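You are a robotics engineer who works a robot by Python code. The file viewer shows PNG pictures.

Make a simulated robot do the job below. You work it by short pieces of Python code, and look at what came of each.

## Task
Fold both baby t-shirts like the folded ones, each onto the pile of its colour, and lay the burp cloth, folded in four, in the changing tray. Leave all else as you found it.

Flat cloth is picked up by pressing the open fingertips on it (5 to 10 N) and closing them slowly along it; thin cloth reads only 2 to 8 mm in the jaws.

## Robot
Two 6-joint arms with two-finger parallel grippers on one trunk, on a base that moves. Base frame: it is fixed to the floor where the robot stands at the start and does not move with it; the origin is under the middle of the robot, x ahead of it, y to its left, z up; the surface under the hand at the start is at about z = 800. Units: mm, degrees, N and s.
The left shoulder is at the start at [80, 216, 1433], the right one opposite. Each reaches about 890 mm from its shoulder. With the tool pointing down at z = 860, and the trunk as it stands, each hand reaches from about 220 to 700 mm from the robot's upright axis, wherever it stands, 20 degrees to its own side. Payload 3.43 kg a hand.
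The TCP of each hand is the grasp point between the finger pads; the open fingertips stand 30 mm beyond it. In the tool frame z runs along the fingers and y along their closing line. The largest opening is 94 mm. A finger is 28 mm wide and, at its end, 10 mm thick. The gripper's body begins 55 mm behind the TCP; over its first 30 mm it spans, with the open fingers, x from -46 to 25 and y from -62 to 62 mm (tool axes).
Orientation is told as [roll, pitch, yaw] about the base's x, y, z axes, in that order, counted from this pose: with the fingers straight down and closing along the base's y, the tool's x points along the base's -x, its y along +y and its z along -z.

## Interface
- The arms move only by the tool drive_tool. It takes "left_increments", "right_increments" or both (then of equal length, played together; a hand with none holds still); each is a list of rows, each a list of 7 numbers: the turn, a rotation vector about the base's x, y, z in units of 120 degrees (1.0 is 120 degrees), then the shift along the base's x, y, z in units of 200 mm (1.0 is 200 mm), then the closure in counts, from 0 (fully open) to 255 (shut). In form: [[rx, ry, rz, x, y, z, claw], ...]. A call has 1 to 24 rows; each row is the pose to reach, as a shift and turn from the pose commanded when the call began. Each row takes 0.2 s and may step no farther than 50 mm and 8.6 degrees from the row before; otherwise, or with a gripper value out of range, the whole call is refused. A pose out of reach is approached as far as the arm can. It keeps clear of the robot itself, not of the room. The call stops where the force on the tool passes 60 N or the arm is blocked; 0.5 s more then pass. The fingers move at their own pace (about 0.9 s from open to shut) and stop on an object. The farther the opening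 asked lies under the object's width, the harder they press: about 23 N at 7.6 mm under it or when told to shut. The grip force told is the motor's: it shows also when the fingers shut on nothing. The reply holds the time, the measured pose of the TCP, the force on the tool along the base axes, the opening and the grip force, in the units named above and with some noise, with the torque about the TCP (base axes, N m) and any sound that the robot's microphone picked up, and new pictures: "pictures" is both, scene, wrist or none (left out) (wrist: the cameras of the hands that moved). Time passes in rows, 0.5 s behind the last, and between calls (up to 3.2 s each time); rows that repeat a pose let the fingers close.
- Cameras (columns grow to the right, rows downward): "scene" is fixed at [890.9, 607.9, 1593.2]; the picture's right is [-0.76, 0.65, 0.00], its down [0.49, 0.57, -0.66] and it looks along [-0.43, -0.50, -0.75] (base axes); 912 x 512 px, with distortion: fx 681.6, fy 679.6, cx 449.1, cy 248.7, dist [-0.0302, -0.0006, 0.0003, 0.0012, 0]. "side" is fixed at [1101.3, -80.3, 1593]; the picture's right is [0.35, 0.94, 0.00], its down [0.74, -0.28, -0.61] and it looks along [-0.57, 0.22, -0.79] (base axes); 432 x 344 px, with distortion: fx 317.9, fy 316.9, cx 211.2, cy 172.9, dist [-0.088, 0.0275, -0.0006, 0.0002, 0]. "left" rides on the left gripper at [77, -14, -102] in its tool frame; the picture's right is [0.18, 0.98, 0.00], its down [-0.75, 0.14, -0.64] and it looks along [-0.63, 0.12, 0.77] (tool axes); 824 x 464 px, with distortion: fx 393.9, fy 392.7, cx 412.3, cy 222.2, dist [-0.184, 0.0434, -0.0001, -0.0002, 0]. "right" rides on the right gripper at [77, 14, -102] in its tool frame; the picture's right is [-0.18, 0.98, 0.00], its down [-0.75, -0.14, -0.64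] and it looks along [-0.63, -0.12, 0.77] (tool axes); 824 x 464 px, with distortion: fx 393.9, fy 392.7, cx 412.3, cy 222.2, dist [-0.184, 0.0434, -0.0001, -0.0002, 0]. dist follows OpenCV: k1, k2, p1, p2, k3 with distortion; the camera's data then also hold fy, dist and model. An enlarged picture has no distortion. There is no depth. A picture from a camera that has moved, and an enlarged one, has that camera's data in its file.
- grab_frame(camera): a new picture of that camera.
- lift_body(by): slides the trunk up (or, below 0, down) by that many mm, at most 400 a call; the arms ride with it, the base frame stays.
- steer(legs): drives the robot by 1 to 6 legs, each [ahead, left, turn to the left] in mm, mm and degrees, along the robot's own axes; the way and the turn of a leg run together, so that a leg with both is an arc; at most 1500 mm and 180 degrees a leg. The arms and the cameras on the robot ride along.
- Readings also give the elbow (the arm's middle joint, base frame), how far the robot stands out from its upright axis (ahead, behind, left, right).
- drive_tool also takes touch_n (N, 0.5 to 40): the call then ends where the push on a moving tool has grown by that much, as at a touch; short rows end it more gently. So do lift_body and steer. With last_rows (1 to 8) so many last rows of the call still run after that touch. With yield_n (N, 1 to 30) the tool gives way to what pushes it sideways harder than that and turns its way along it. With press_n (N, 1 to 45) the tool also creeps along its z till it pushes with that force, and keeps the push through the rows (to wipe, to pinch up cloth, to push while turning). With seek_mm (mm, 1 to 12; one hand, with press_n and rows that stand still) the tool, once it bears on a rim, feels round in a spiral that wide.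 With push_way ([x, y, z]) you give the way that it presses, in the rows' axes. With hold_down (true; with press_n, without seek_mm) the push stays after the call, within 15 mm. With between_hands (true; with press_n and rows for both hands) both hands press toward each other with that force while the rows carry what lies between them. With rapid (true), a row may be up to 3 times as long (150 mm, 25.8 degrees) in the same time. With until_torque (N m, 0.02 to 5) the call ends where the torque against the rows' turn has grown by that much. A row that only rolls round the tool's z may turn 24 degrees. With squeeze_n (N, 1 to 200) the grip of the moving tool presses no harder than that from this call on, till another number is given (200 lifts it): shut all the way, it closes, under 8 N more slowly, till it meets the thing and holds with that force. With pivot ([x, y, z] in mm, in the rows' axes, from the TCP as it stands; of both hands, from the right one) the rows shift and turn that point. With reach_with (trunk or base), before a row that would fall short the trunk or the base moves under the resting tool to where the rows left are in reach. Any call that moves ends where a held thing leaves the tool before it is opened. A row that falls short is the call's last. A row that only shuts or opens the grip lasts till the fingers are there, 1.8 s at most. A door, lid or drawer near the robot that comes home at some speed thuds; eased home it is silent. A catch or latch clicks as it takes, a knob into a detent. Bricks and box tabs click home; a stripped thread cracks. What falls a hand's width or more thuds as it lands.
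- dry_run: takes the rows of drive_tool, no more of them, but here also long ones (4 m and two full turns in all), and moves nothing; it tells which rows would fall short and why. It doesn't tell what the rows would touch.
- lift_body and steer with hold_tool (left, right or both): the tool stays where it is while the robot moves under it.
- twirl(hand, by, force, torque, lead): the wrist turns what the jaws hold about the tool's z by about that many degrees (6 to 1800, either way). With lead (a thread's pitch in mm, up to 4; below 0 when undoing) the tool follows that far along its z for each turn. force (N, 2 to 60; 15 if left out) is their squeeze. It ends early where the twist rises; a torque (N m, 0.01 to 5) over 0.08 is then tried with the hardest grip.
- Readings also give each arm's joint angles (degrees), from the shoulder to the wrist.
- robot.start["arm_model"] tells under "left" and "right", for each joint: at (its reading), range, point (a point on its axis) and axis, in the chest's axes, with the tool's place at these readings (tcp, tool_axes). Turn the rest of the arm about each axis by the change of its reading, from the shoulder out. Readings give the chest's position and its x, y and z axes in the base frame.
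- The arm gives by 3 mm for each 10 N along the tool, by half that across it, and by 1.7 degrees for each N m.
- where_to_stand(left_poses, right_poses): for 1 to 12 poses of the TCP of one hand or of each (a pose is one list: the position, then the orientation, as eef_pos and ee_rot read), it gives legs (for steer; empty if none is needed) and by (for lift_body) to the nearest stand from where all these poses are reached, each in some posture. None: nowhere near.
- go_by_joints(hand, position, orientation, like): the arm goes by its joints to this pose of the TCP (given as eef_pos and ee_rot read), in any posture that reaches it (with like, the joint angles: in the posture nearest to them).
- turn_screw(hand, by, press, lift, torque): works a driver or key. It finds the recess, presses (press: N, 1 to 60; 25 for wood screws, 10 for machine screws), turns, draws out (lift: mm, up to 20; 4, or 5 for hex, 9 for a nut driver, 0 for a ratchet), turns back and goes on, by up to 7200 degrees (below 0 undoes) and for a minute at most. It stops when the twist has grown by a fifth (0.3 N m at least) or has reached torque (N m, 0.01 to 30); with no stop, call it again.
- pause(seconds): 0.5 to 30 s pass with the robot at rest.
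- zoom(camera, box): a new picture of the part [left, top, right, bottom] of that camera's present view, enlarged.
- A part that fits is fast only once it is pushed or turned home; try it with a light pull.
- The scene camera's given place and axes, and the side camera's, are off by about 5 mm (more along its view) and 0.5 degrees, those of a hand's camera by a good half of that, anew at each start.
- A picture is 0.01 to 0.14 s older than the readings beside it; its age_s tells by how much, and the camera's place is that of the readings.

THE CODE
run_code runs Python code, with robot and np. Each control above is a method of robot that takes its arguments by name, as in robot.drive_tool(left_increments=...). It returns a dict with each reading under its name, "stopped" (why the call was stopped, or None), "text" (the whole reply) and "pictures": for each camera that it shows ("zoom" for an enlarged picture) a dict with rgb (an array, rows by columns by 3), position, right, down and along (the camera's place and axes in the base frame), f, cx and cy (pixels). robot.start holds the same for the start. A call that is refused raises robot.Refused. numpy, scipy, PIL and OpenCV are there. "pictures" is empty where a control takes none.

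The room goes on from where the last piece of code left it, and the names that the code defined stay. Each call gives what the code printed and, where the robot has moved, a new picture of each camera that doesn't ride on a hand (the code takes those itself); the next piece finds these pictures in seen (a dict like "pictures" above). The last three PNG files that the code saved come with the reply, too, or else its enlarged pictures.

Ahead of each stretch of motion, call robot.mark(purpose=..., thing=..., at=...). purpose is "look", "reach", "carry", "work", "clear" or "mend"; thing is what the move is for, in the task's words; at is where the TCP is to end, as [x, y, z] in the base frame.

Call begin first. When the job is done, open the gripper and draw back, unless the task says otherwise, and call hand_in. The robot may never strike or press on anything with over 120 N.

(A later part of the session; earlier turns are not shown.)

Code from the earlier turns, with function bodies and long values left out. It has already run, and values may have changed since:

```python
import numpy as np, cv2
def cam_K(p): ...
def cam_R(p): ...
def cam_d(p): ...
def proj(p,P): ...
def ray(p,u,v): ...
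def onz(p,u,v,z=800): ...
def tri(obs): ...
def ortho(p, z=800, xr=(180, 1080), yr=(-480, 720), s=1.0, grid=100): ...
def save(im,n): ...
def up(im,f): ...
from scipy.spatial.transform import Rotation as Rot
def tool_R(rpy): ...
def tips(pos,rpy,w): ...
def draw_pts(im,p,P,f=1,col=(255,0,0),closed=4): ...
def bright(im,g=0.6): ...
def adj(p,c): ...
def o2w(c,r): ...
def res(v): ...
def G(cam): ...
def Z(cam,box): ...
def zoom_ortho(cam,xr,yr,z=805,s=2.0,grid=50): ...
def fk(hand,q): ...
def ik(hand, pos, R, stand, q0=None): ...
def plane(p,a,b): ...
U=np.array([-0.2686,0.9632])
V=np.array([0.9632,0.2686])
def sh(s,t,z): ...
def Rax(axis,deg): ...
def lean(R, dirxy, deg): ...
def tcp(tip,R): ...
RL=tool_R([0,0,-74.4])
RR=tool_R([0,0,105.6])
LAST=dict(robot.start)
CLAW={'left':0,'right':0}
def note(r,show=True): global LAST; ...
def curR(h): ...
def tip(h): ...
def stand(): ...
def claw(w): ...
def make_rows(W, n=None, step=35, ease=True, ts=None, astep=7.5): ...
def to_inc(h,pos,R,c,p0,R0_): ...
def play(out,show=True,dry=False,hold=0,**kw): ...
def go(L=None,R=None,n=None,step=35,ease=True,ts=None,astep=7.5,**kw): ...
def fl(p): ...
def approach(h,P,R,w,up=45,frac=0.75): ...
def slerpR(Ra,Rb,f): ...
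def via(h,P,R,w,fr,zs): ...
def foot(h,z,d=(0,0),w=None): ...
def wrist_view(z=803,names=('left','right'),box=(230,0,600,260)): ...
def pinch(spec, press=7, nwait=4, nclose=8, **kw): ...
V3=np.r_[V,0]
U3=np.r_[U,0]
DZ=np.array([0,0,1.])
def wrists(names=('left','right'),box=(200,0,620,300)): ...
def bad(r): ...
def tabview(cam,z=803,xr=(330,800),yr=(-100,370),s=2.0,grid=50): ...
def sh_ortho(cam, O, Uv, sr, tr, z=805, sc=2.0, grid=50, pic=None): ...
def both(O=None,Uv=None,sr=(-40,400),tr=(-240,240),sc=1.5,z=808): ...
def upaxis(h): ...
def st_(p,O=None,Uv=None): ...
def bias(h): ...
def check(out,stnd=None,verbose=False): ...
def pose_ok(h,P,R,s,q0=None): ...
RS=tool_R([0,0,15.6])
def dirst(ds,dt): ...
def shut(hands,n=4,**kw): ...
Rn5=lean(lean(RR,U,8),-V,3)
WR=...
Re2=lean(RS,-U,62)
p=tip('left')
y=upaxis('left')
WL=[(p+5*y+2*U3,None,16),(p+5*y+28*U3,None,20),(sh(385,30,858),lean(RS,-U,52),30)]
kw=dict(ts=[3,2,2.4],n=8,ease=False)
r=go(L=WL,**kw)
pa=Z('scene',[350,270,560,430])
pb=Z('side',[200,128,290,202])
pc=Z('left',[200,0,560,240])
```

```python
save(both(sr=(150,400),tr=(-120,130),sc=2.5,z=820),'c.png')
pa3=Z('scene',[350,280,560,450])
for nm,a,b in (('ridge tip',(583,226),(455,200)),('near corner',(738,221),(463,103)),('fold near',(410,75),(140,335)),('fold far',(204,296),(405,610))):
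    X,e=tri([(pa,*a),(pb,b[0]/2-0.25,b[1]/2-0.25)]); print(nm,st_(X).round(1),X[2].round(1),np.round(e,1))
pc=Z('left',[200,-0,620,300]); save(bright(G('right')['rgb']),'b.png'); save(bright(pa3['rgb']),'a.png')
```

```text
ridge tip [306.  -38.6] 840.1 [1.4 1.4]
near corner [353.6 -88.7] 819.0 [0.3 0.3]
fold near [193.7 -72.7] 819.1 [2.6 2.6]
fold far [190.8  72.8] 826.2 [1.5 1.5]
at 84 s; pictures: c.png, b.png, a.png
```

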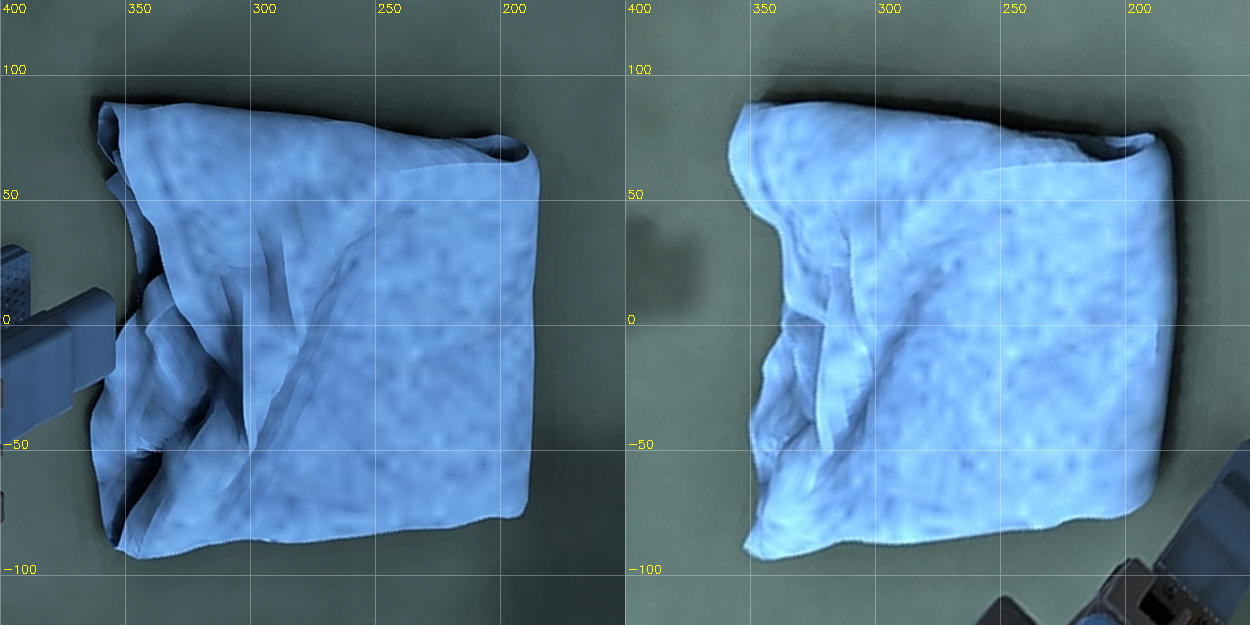

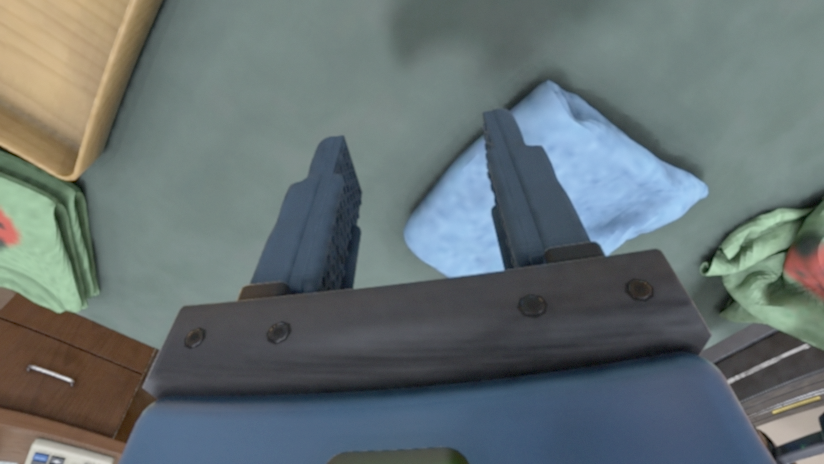

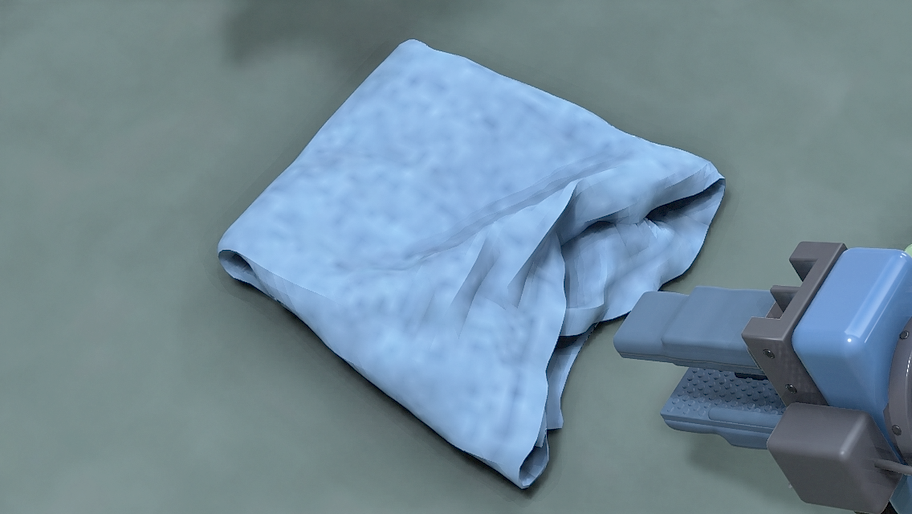

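```python
RLa=lean(RL,-U,22); RRa=lean(lean(RR,U,22),-V,5)
PLa=sh(346,83,816); PRa=sh(344,-84,816)
WL=[(sh(385,55,880),slerpR(curR('left'),RLa,0.6),34),(PLa-40*RLa[:,2],RLa,34),(PLa,RLa,34)]
WR=[(sh(250,-62,888),slerpR(curR('right'),RRa,0.7),34),(PRa-40*RRa[:,2],RRa,34),(PRa,RRa,34)]
o=make_rows({'left':WL,'right':WR},ts=[7.5,4.5,2.5]); check(o); r=play(o,dry=True)
for s_,z,aL,aR in ((320,870,-20,24),(250,915,-12,26),(180,925,-5,28),(100,900,0,28),(40,850,5,28),(16,818,8,28)):
    print(s_,*pose_ok('left',sh(s_,80,z),lean(RL,U,aL),stand()),*pose_ok('right',sh(s_,-82,z),lean(RR,U,aR),stand()))
```

```text
left err 0.0 min [  13.   17.    0.   62.   22. -109. -102.] max [ 31.  20.   0.  75.  45. -90. -29.] elbow z 1095.0
right err 0.0 min [ -49.    9.    0.   66.    1. -106.  -46.] max [-34.  19.   0.  97.  19. -72. -15.] elbow z 1079.0
dry 16 rows: every row is in reach
320 [  9.  15.   0.  82.  20. -99. -94.] 0.0 [-48.  12.   0.  85.  17. -80. -45.] 0.0
250 [  -4.   16.    0.   90.   12. -105.  -81.] 0.0 [-40.   4.   0. 102.  20. -90. -49.] 0.0
180 [ -16.   19.    0.   88.    5. -105.  -70.] 0.0 [-29.  -2.   0. 111.  25. -94. -58.] 0.0
100 [-27.  26.   0.  73.   0. -99. -61.] 0.0 [-16.  -7.   0. 111.  27. -96. -71.] 0.0
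40 [-34.  36.   0.  47.  -4. -86. -53.] 0.0 [ -4.  -9.   0. 104.  28. -93. -85.] 0.0
16 [-37.  51.   0.  12.  -7. -67. -48.] 4.5 [  0.  -9.   0.  98.  28. -90. -92.] 0.0
at 84 s; pictures: scene, side
```

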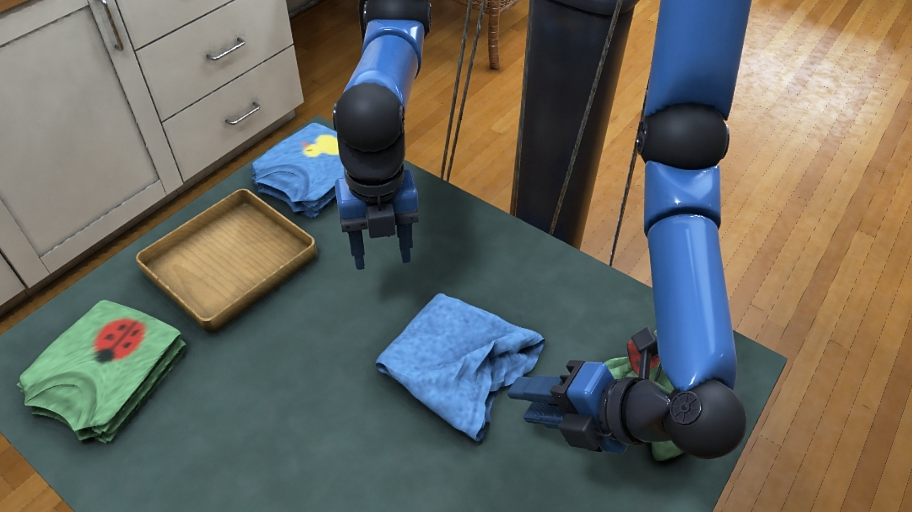

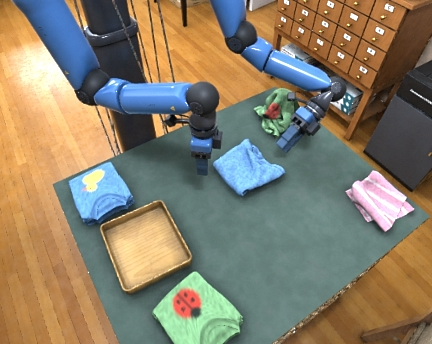

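```python
def segs(h,q,s):
    Rz=Rot.from_euler('z',s[2],degrees=True).as_matrix(); t=np.array([s[0],s[1],s[3]])
    p,R,pts=fk(h,q); f=lambda x:Rz@x+t
    cam=p+R@np.array([77,-14 if h=='left' else 14,-102.])
    return [(f(pts[1]),f(pts[3]),58),(f(pts[3]),f(pts[5]),48),(f(pts[5]),f(p-R[:,2]*110),45),(f(p-R[:,2]*80-R[:,1]*35),f(p-R[:,2]*80+R[:,1]*35),40),(f(p-R[:,2]*60),f(p+R[:,2]*20),18),(f(cam),f(cam),25)]
def sdist(a,b):
    A=np.linspace(a[0],a[1],12); B=np.linspace(b[0],b[1],12)
    return np.linalg.norm(A[:,None]-B[None],axis=2).min()-a[2]-b[2]
def gap(res,s=None):
    s=s or stand(); n=len(next(iter(res.values())))
    Q={h:(res[h] if h in res else np.array([LAST[h+'_joint angles']]*n)) for h in ('left','right')}
    g=[min(sdist(a,b) for a in segs('left',Q['left'][i],s) for b in segs('right',Q['right'][i],s)) for i in range(n)]
    print('arm gap',np.round(g).astype(int)); return min(g)
gap(check(o))
robot.mark(purpose='mend',thing='hem corners of the blue baby t-shirt',at=fl(tcp(PLa,RLa)))
r=play(o)
save(wrists(),'a.png'); save(Z('scene',[400,280,620,470])['rgb'],'b.png'); save(up(Z('side',[200,118,310,205])['rgb'],2),'c.png')
```

```text
left err 0.0 min [  13.   17.    0.   62.   22. -109. -102.] max [ 31.  20.   0.  75.  45. -90. -29.] elbow z 1095.0
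right err 0.0 min [ -49.    9.    0.   66.    1. -106.  -46.] max [-34.  19.   0.  97.  19. -72. -15.] elbow z 1079.0
arm gap [225 218 205 192 180 167 155 144 131 112  91  74  61  52  45  42]
t 87.4 stopped: None
  left tip [617.5 339.8 816.2] rot [-0.2, -22.0, -74.3] F [1.0, -0.2, -0.2] w 34.2 g 0.0
  right tip [457.  293.4 817.6] rot [5.4, -22.0, 103.6] F [-1.2, 0.7, 0.4] w 34.9 g 0.1
  | left joints allow a turn about the tool's z of: [70.0, -270.0] | right joints allow a turn about the tool's z of: [210.0, -120.0]
at 87 s; pictures: scene, side, a.png, b.png, c.png
```

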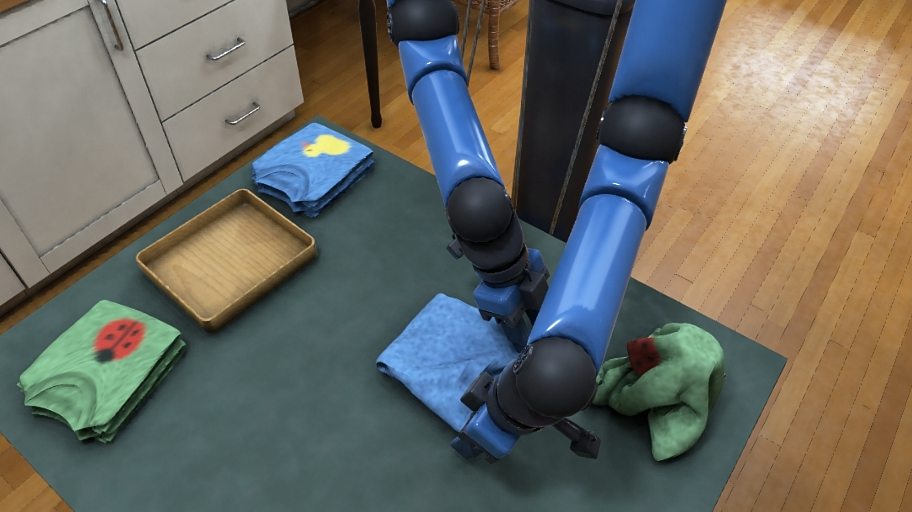

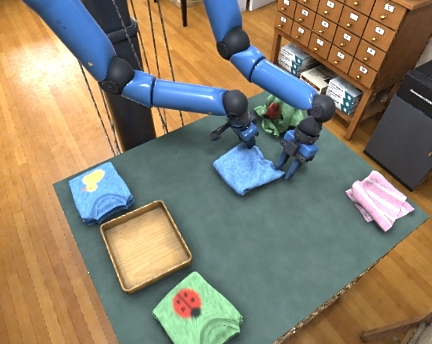

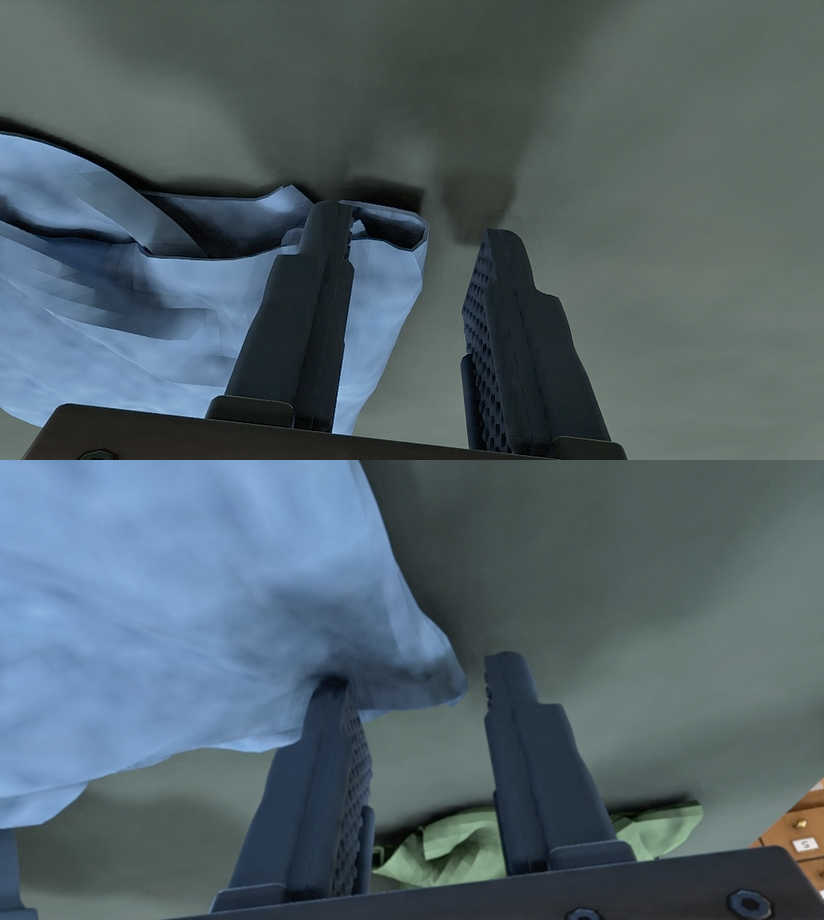

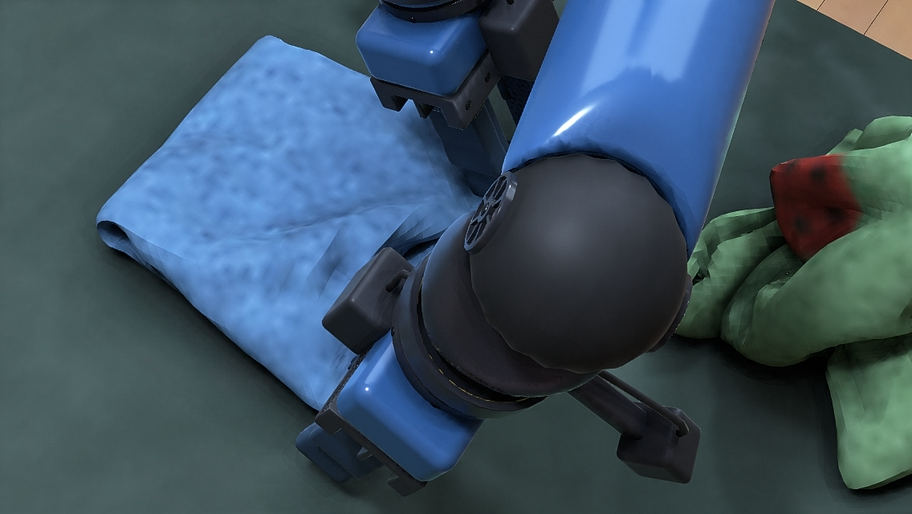

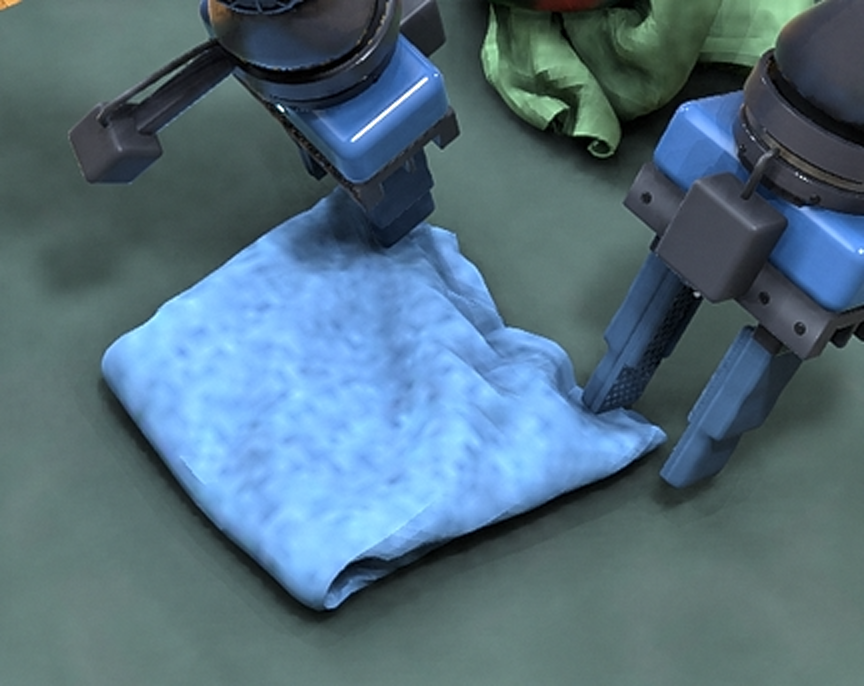

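```python
pl,pr=tip('left'),tip('right')
WL=[(pl-4*DZ,None,None),(pl-4*DZ-13*V3,None,0),(pl-4*DZ-13*V3,None,0)]
WR=[(pr-3*DZ+4*U3,None,None),(pr-3*DZ+4*U3+11*V3,None,0),(pr-3*DZ+4*U3+11*V3,None,0)]
r=go(L=WL,R=WR,ts=[1,5,2],n=8,ease=False)
if min(LAST['left_gripper_width'],LAST['right_gripper_width'])>1.5:
    WL=[(sh(336,70,850),lean(RL,-U,21),None),(sh(305,70,892),lean(RL,-U,18),None)]
    WR=[(sh(336,-72,850),lean(lean(RR,U,23),-V,5),None),(sh(305,-72,892),lean(lean(RR,U,24),-V,4),None)]
    r=go(L=WL,R=WR,step=22)
save(np.vstack([bright(G(h)['rgb'],0.6) for h in ('left','right')]),'a.png'); save(up(Z('side',[190,108,310,205])['rgb'],2),'c.png')
```

```text
t 89.3 stopped: None
  left tip [604.1 334.2 811.2] rot [-0.5, -21.9, -74.2] F [0.1, 0.1, -0.2] w 2.2 g 22.6
  right tip [465.2 298.1 814.3] rot [5.4, -22.0, 103.6] F [0.6, 0.2, 0.6] w 2.8 g 22.9
  | left joints allow a turn about the tool's z of: [70.0, -270.0] | right joints allow a turn about the tool's z of: [220.0, -120.0]
t 90.9 stopped: None
  left tip [615.4 298.1 893.4] rot [0.5, -17.7, -75.0] F [0.1, 0.2, -0.6] w 2.2 g 23.0
  right tip [478.4 258.1 891.3] rot [4.8, -24.1, 103.7] F [0.5, -0.3, 0.0] w 2.5 g 23.5
  | left joints allow a turn about the tool's z of: [80.0, -260.0] | right joints allow a turn about the tool's z of: [130.0, -120.0]
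at 91 s; pictures: scene, side, a.png, c.png
```

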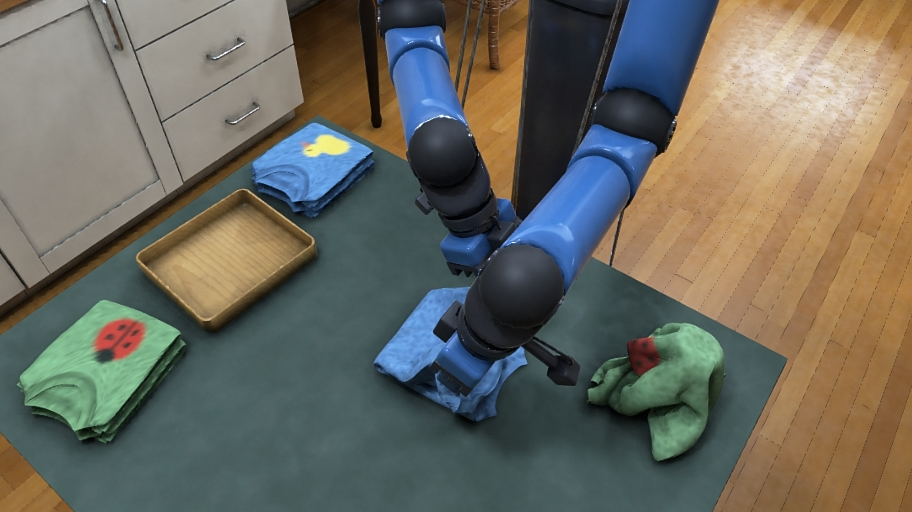

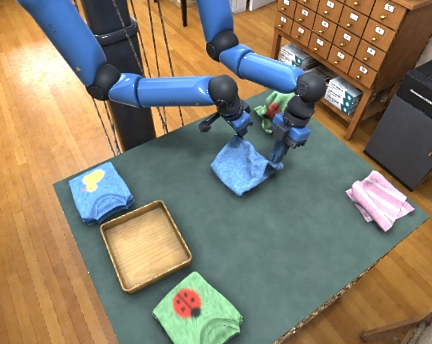

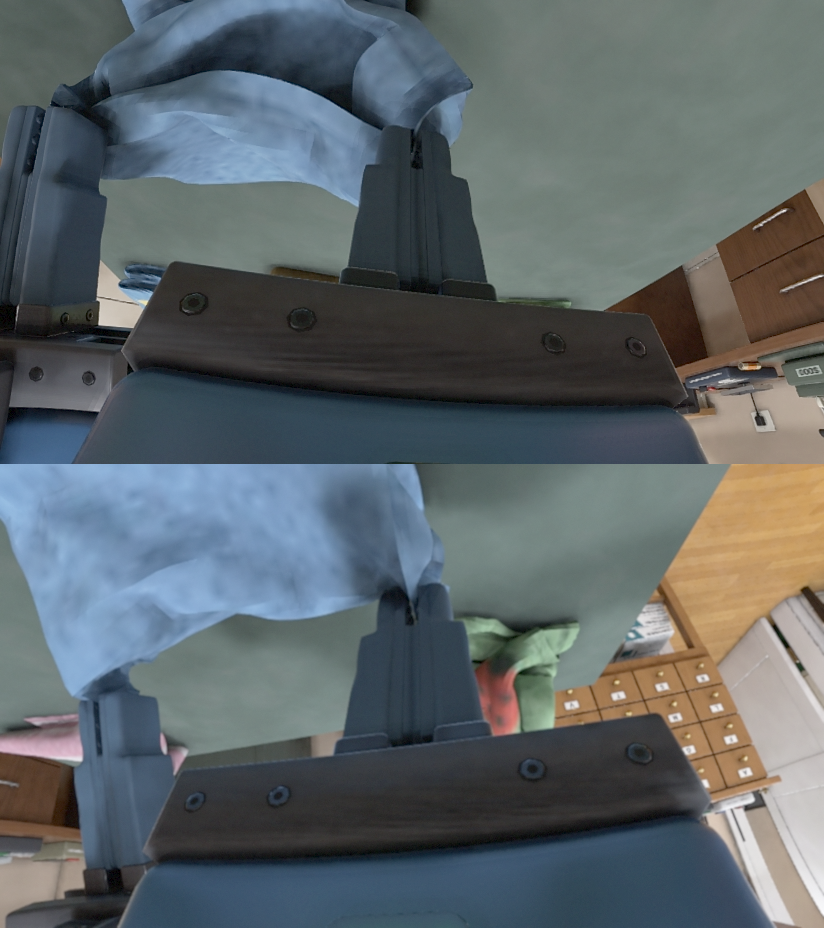

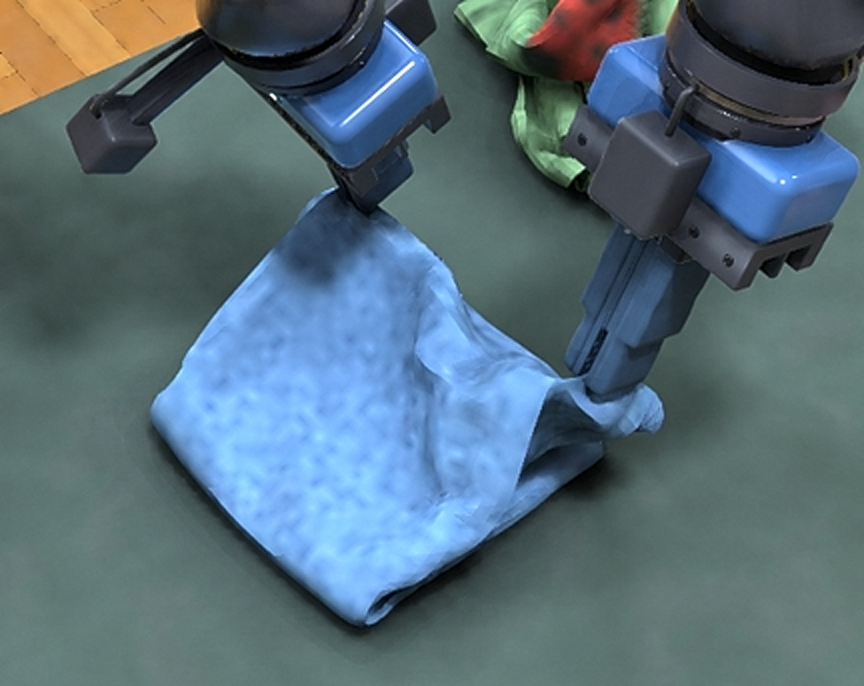

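```python
pts=((250,78,926,-14,27),(180,83,936,-10,30),(100,84,908,-8,32),(44,84,860,-8,31),(20,84,820,-8,30))
WL=[(sh(s_,t-2,z),lean(RL,U,a),None) for s_,t,z,a,b in pts]
WR=[(sh(s_,-t-4,z),lean(lean(RR,U,b),-V,2),None) for s_,t,z,a,b in pts]
o=make_rows({'left':WL,'right':WR},step=28); g=gap(check(o)); r=play(o,dry=True)
robot.mark(purpose='mend',thing='hem of the blue baby t-shirt',at=fl(tcp(WL[-1][0],WL[-1][1])))
if 'short' not in r['text'] and g>10:
    r=play(o)
    save(np.vstack([bright(G(h)['rgb'],0.6) for h in ('left','right')]),'a.png'); save(both(tr=(-150,150)),'b.png')
```

```text
left err 0.0 min [ -31.   13.    0.   45.    7. -106.  -89.] max [  4.  34.   0.  93.  18. -75. -58.] elbow z 1087.0
right err 0.0 min [-43.  -9.   0.  90.  21. -98. -92.] max [  1.  12.   0. 113.  32. -88. -46.] elbow z 1066.0
arm gap [25 29 34 37 40 42 42 43 43 42 42 41 41 40]
dry 14 rows: every row is in reach
t 94.7 stopped: None
  left tip [702.3  22.1 818.9] rot [-0.2, -8.5, -74.2] F [-0.8, 0.5, 0.2] w 2.2 g 22.9
  right tip [539.1 -21.2 822.2] rot [2.1, -29.7, 104.6] F [0.1, 0.9, -0.5] w 2.5 g 22.7
  | left joints allow a turn about the tool's z of: [110.0, -230.0] | right joints allow a turn about the tool's z of: [260.0, -80.0]
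at 95 s; pictures: scene, side, a.png, b.png
```

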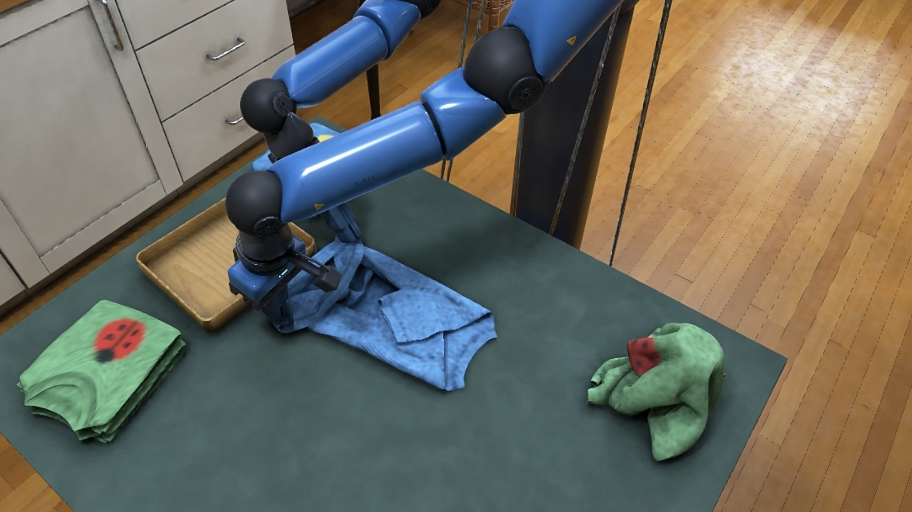

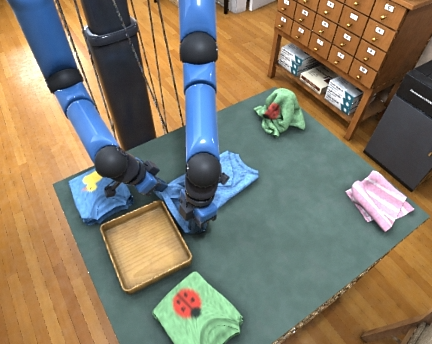

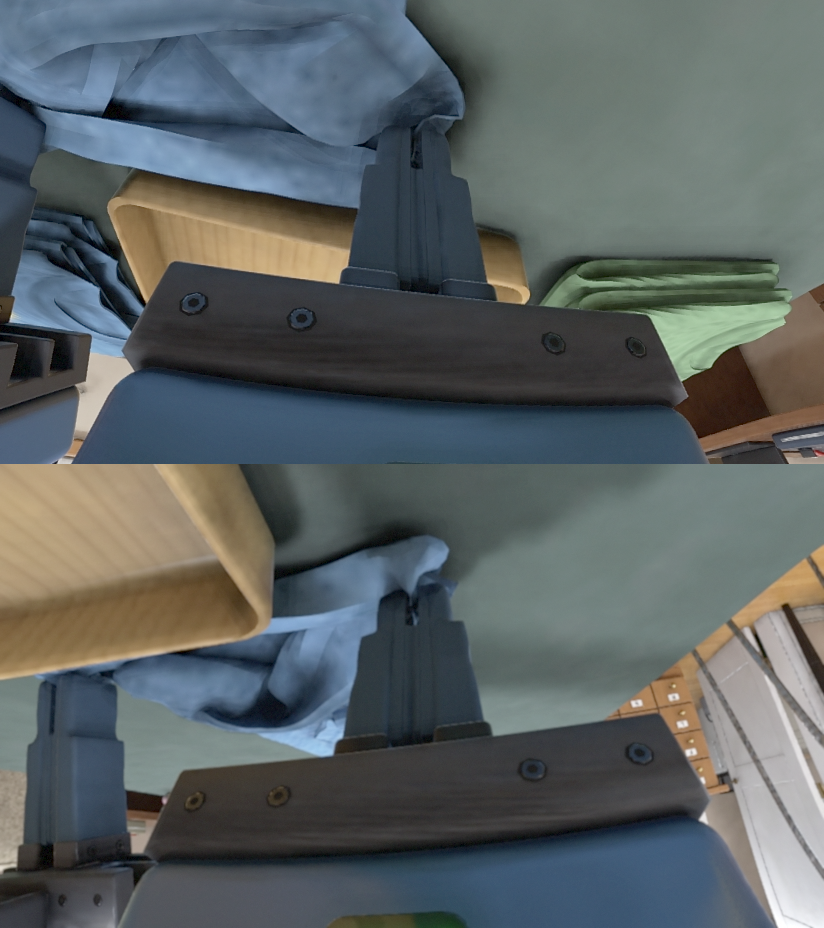

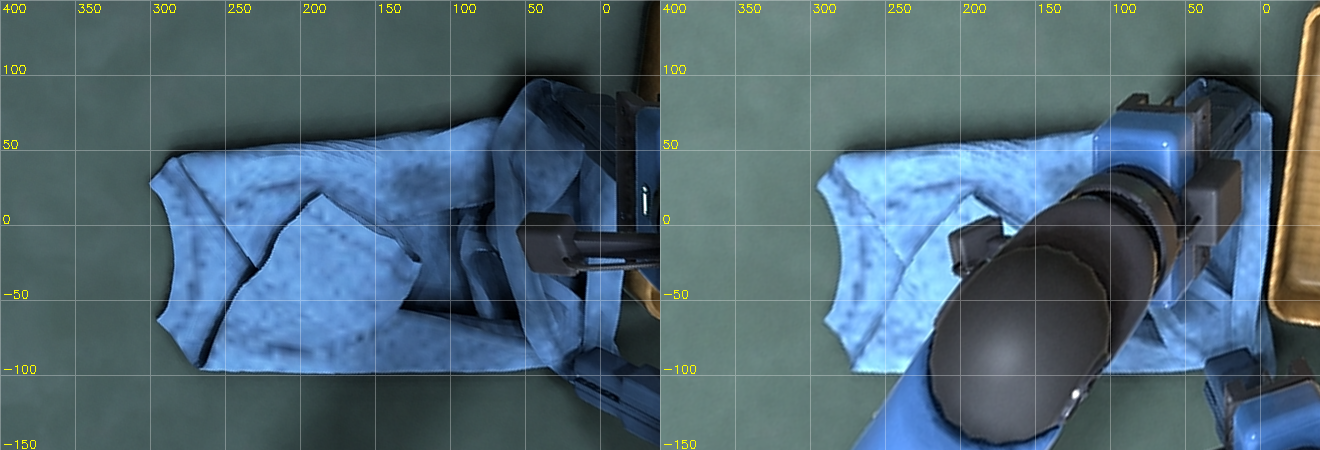

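```python
pl,pr=tip('left'),tip('right')
WL=[(pl+4*V3,None,20),(pl+8*V3+25*DZ-4*U3,None,26),(sh(70,85,895),lean(RL,-U,8),30),(sh(200,50,915),Rax([0,0,1],30)@RL,34),(sh(330,10,905),Rax([0,0,1],60)@RL,34)]
WR=[(pr-4*V3,None,20),(pr-8*V3+25*DZ-10*U3,None,26),(sh(-20,-105,890),lean(RR,U,18),30),(sh(-45,-115,910),lean(RR,U,6),30),(sh(-50,-118,912),RR,30)]
o=make_rows({'left':WL,'right':WR},ts=[2.5,1.5,2.5,4,4],n=15,ease=False); g=gap(check(o)); r=play(o,dry=True)
if 'short' not in r['text'] and g>10:
    r=play(o)
    pa=Z('scene',[255,220,455,360]); pb=Z('side',[148,160,238,240])
    save(bright(pa['rgb'],0.8),'a.png'); save(up(pb['rgb'],2),'b.png'); save(both(tr=(-150,150)),'c.png')
```

```text
left err 0.0 min [ -31.    4.    0.   44.    0. -109.  -59.] max [ -1.  35.   0. 105.   8. -74. -27.] elbow z 1072.0
right err 0.0 min [  -9.  -13.    0.   98.    0. -111.  -92.] max [  2.  -9.   0. 124.  30. -92. -83.] elbow z 1066.0
arm gap [ 41  44  47  54  65  87 108 125 144 163 182 205 229 253 278]
dry 15 rows: every row is in reach
t 98.3 stopped: None
  left tip [551.3 307.7 905.2] rot [-0.1, 0.2, -14.2] F [-0.1, 0.7, 0.8] w 33.5 g 0.1
  right tip [530.6 -95.8 910.6] rot [-0.4, -0.2, 105.4] F [0.2, 0.1, -0.4] w 29.6 g 0.1
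  | left joints allow a turn about the tool's z of: [140.0, -200.0] | right joints allow a turn about the tool's z of: [250.0, -90.0]
at 98 s; pictures: scene, side, a.png, b.png, c.png
```

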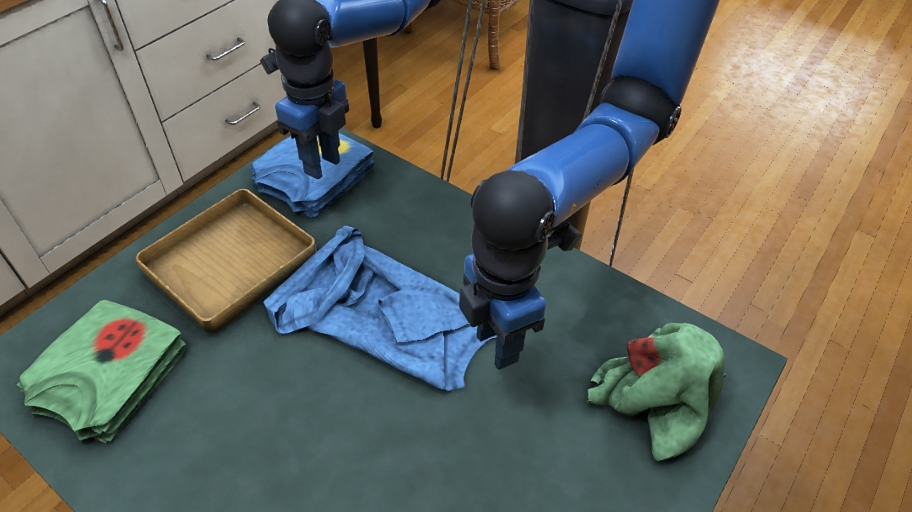

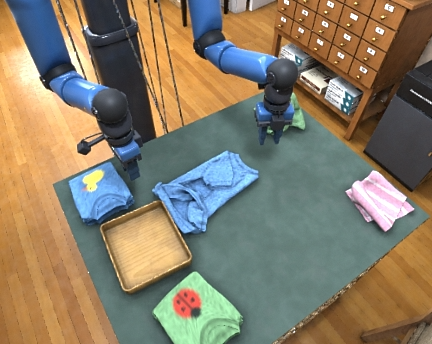

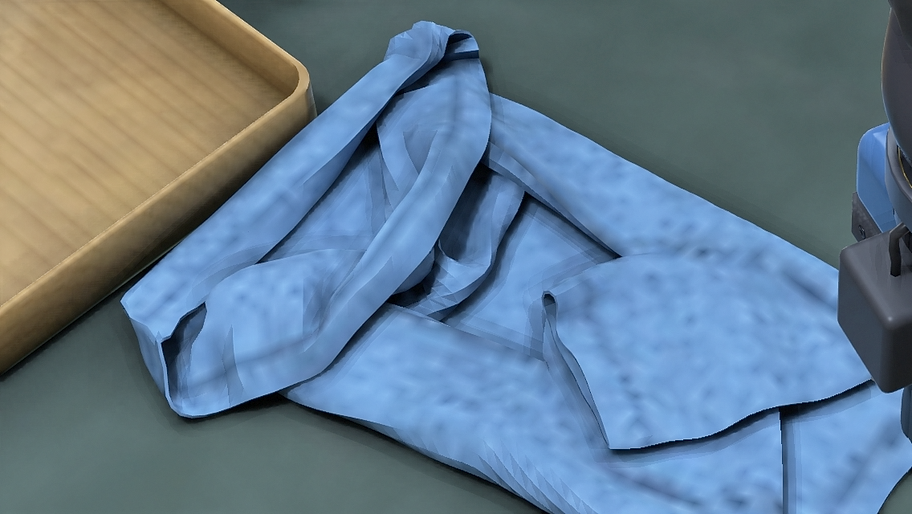

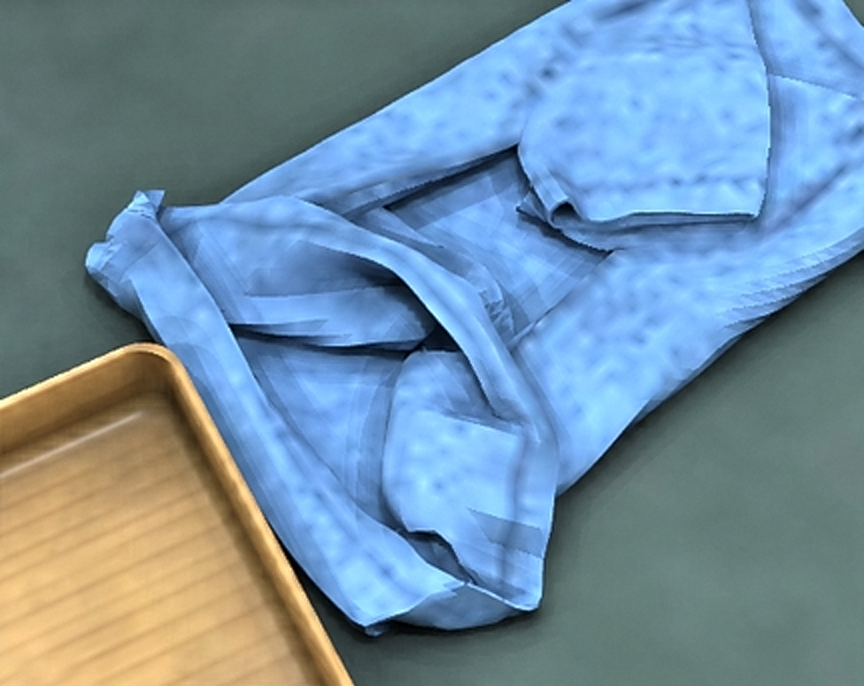

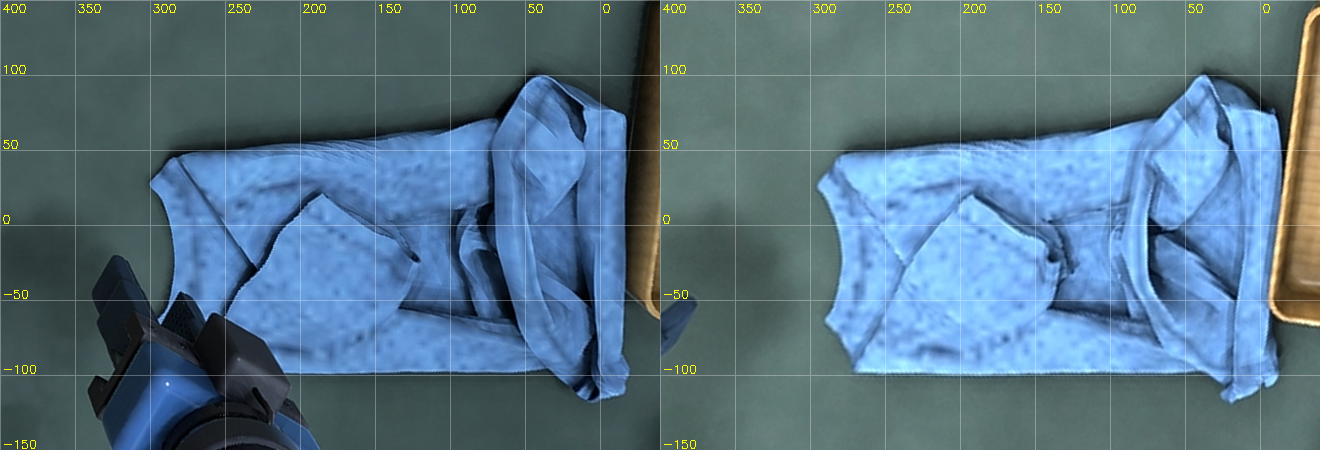

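```python
Rd=tool_R([0,0,-40])
P=sh(268,-18,809)
robot.mark(purpose='mend',thing='blue baby t-shirt',at=fl(sh(383,-35,833)))
r=go(L=[(sh(280,-12,850),Rd,6),(P,Rd,6)],ts=[3,2.2],n=6)
p0=np.array(LAST['left_eef_pos'],float); dd=115*U3-17*V3
fr=[0,0,0,0.06,0.17,0.32,0.5,0.68,0.83,0.94,1]
pos=np.array([p0-5*DZ+dd*f for f in fr])
r=play({'left':(pos,Rot.from_matrix([curR('left')]*len(fr)),np.array([CLAW['left']]*len(fr)))},press_n=4)
save(both(sr=(-40,440),tr=(-170,150),sc=1.4),'c.png')
```

```text
t 100.2 stopped: None
  left tip [539.7 235.5 807.6] rot [0.0, 0.2, -40.1] F [-0.7, -0.7, -0.4] w 7.0 g 0.0
  right tip [530.5 -95.7 909.4] rot [-0.4, -0.3, 105.4] F [0.0, -0.1, 1.0] w 29.6 g 0.1
  | left joints allow a turn about the tool's z of: [130.0, -210.0]
t 102.9 stopped: None
  left tip [493.5 340.3 800.9] rot [0.1, 0.0, -40.0] F [1.6, -2.0, 3.0] w 5.9 g 0.0
  right tip [530.5 -95.9 909.3] rot [-0.4, -0.3, 105.4] F [0.3, -0.6, 0.4] w 29.6 g 0.0
  | left joints allow a turn about the tool's z of: [110.0, -230.0]
at 103 s; pictures: scene, side, c.png
```

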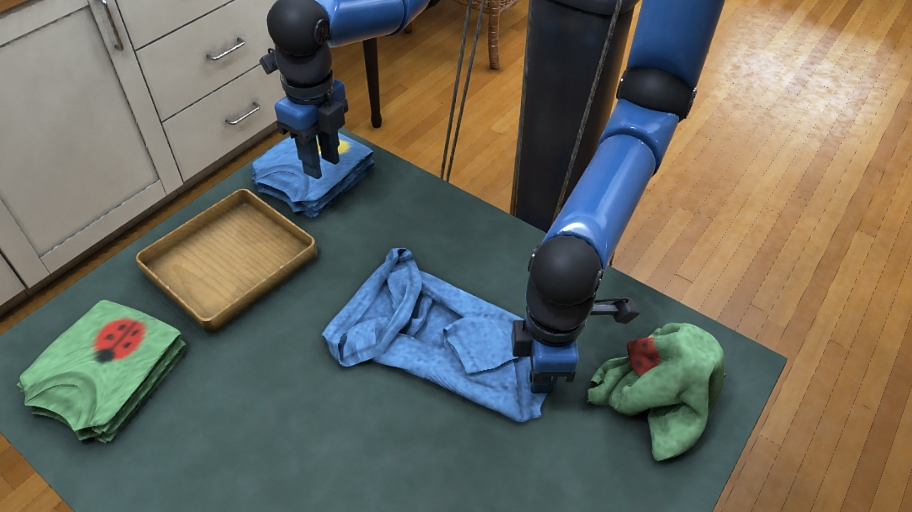

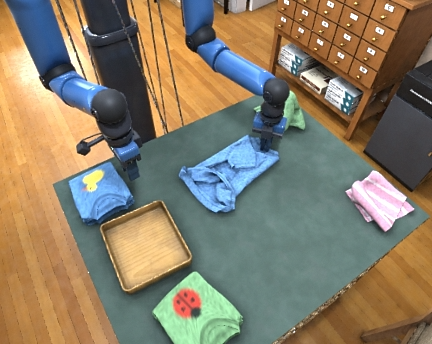

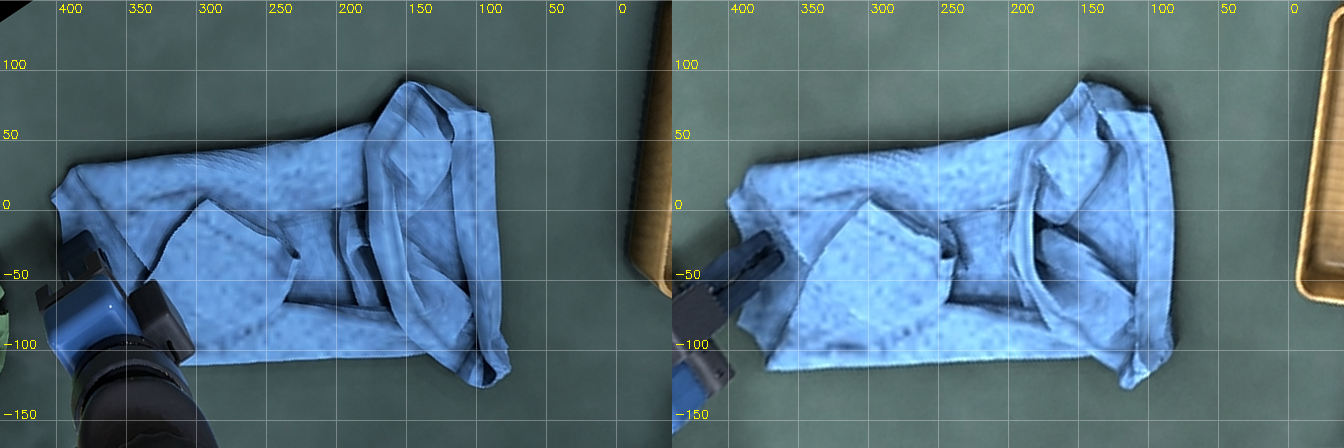

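```python
pa=Z('scene',[312,240,472,375]); pb=Z('side',[174,152,250,218]); pc=Z('right',[380,0,824,300])
save(bright(pa['rgb'],0.75),'a.png'); save(up(pb['rgb'],2),'b.png'); save(bright(pc['rgb'],0.7),'c.png')
```

```text
at 103 s; pictures: a.png, b.png, c.png
```

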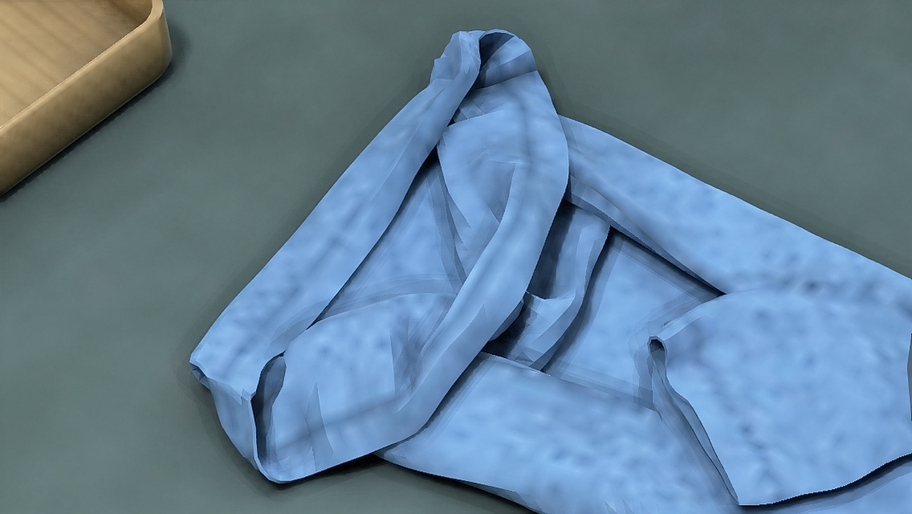

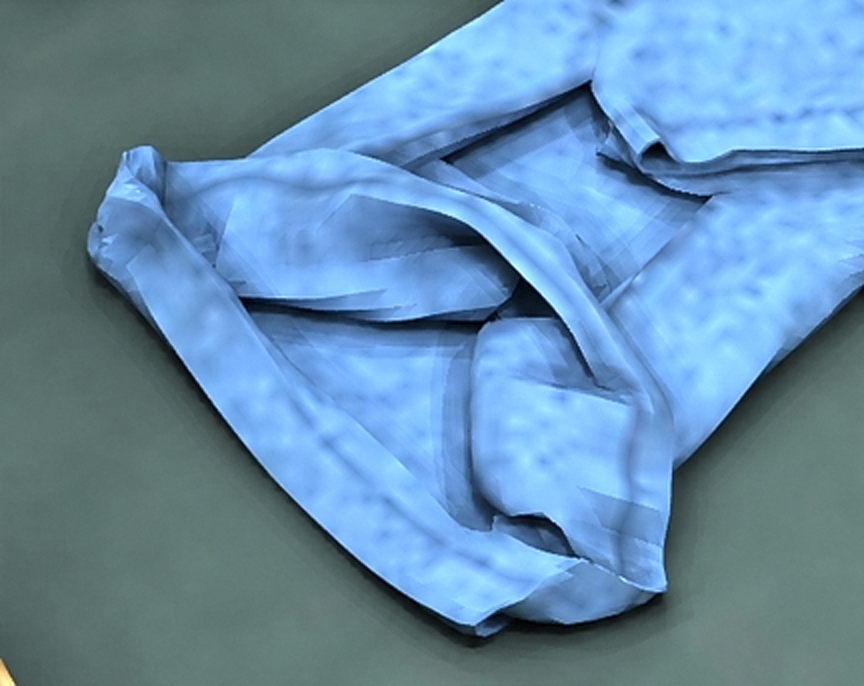

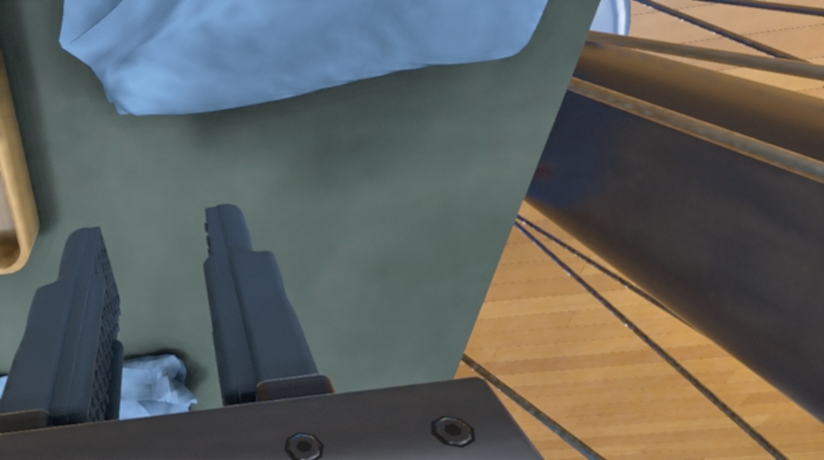

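```python
pa1=Z('scene',[312,305,412,372]); pa2=Z('scene',[360,240,450,310])
save(bright(pa1['rgb'],0.75),'a.png'); save(bright(pa2['rgb'],0.75),'b.png'); save(bright(G('left')['rgb']),'c.png')
```

```text
at 103 s; pictures: a.png, b.png, c.png
```

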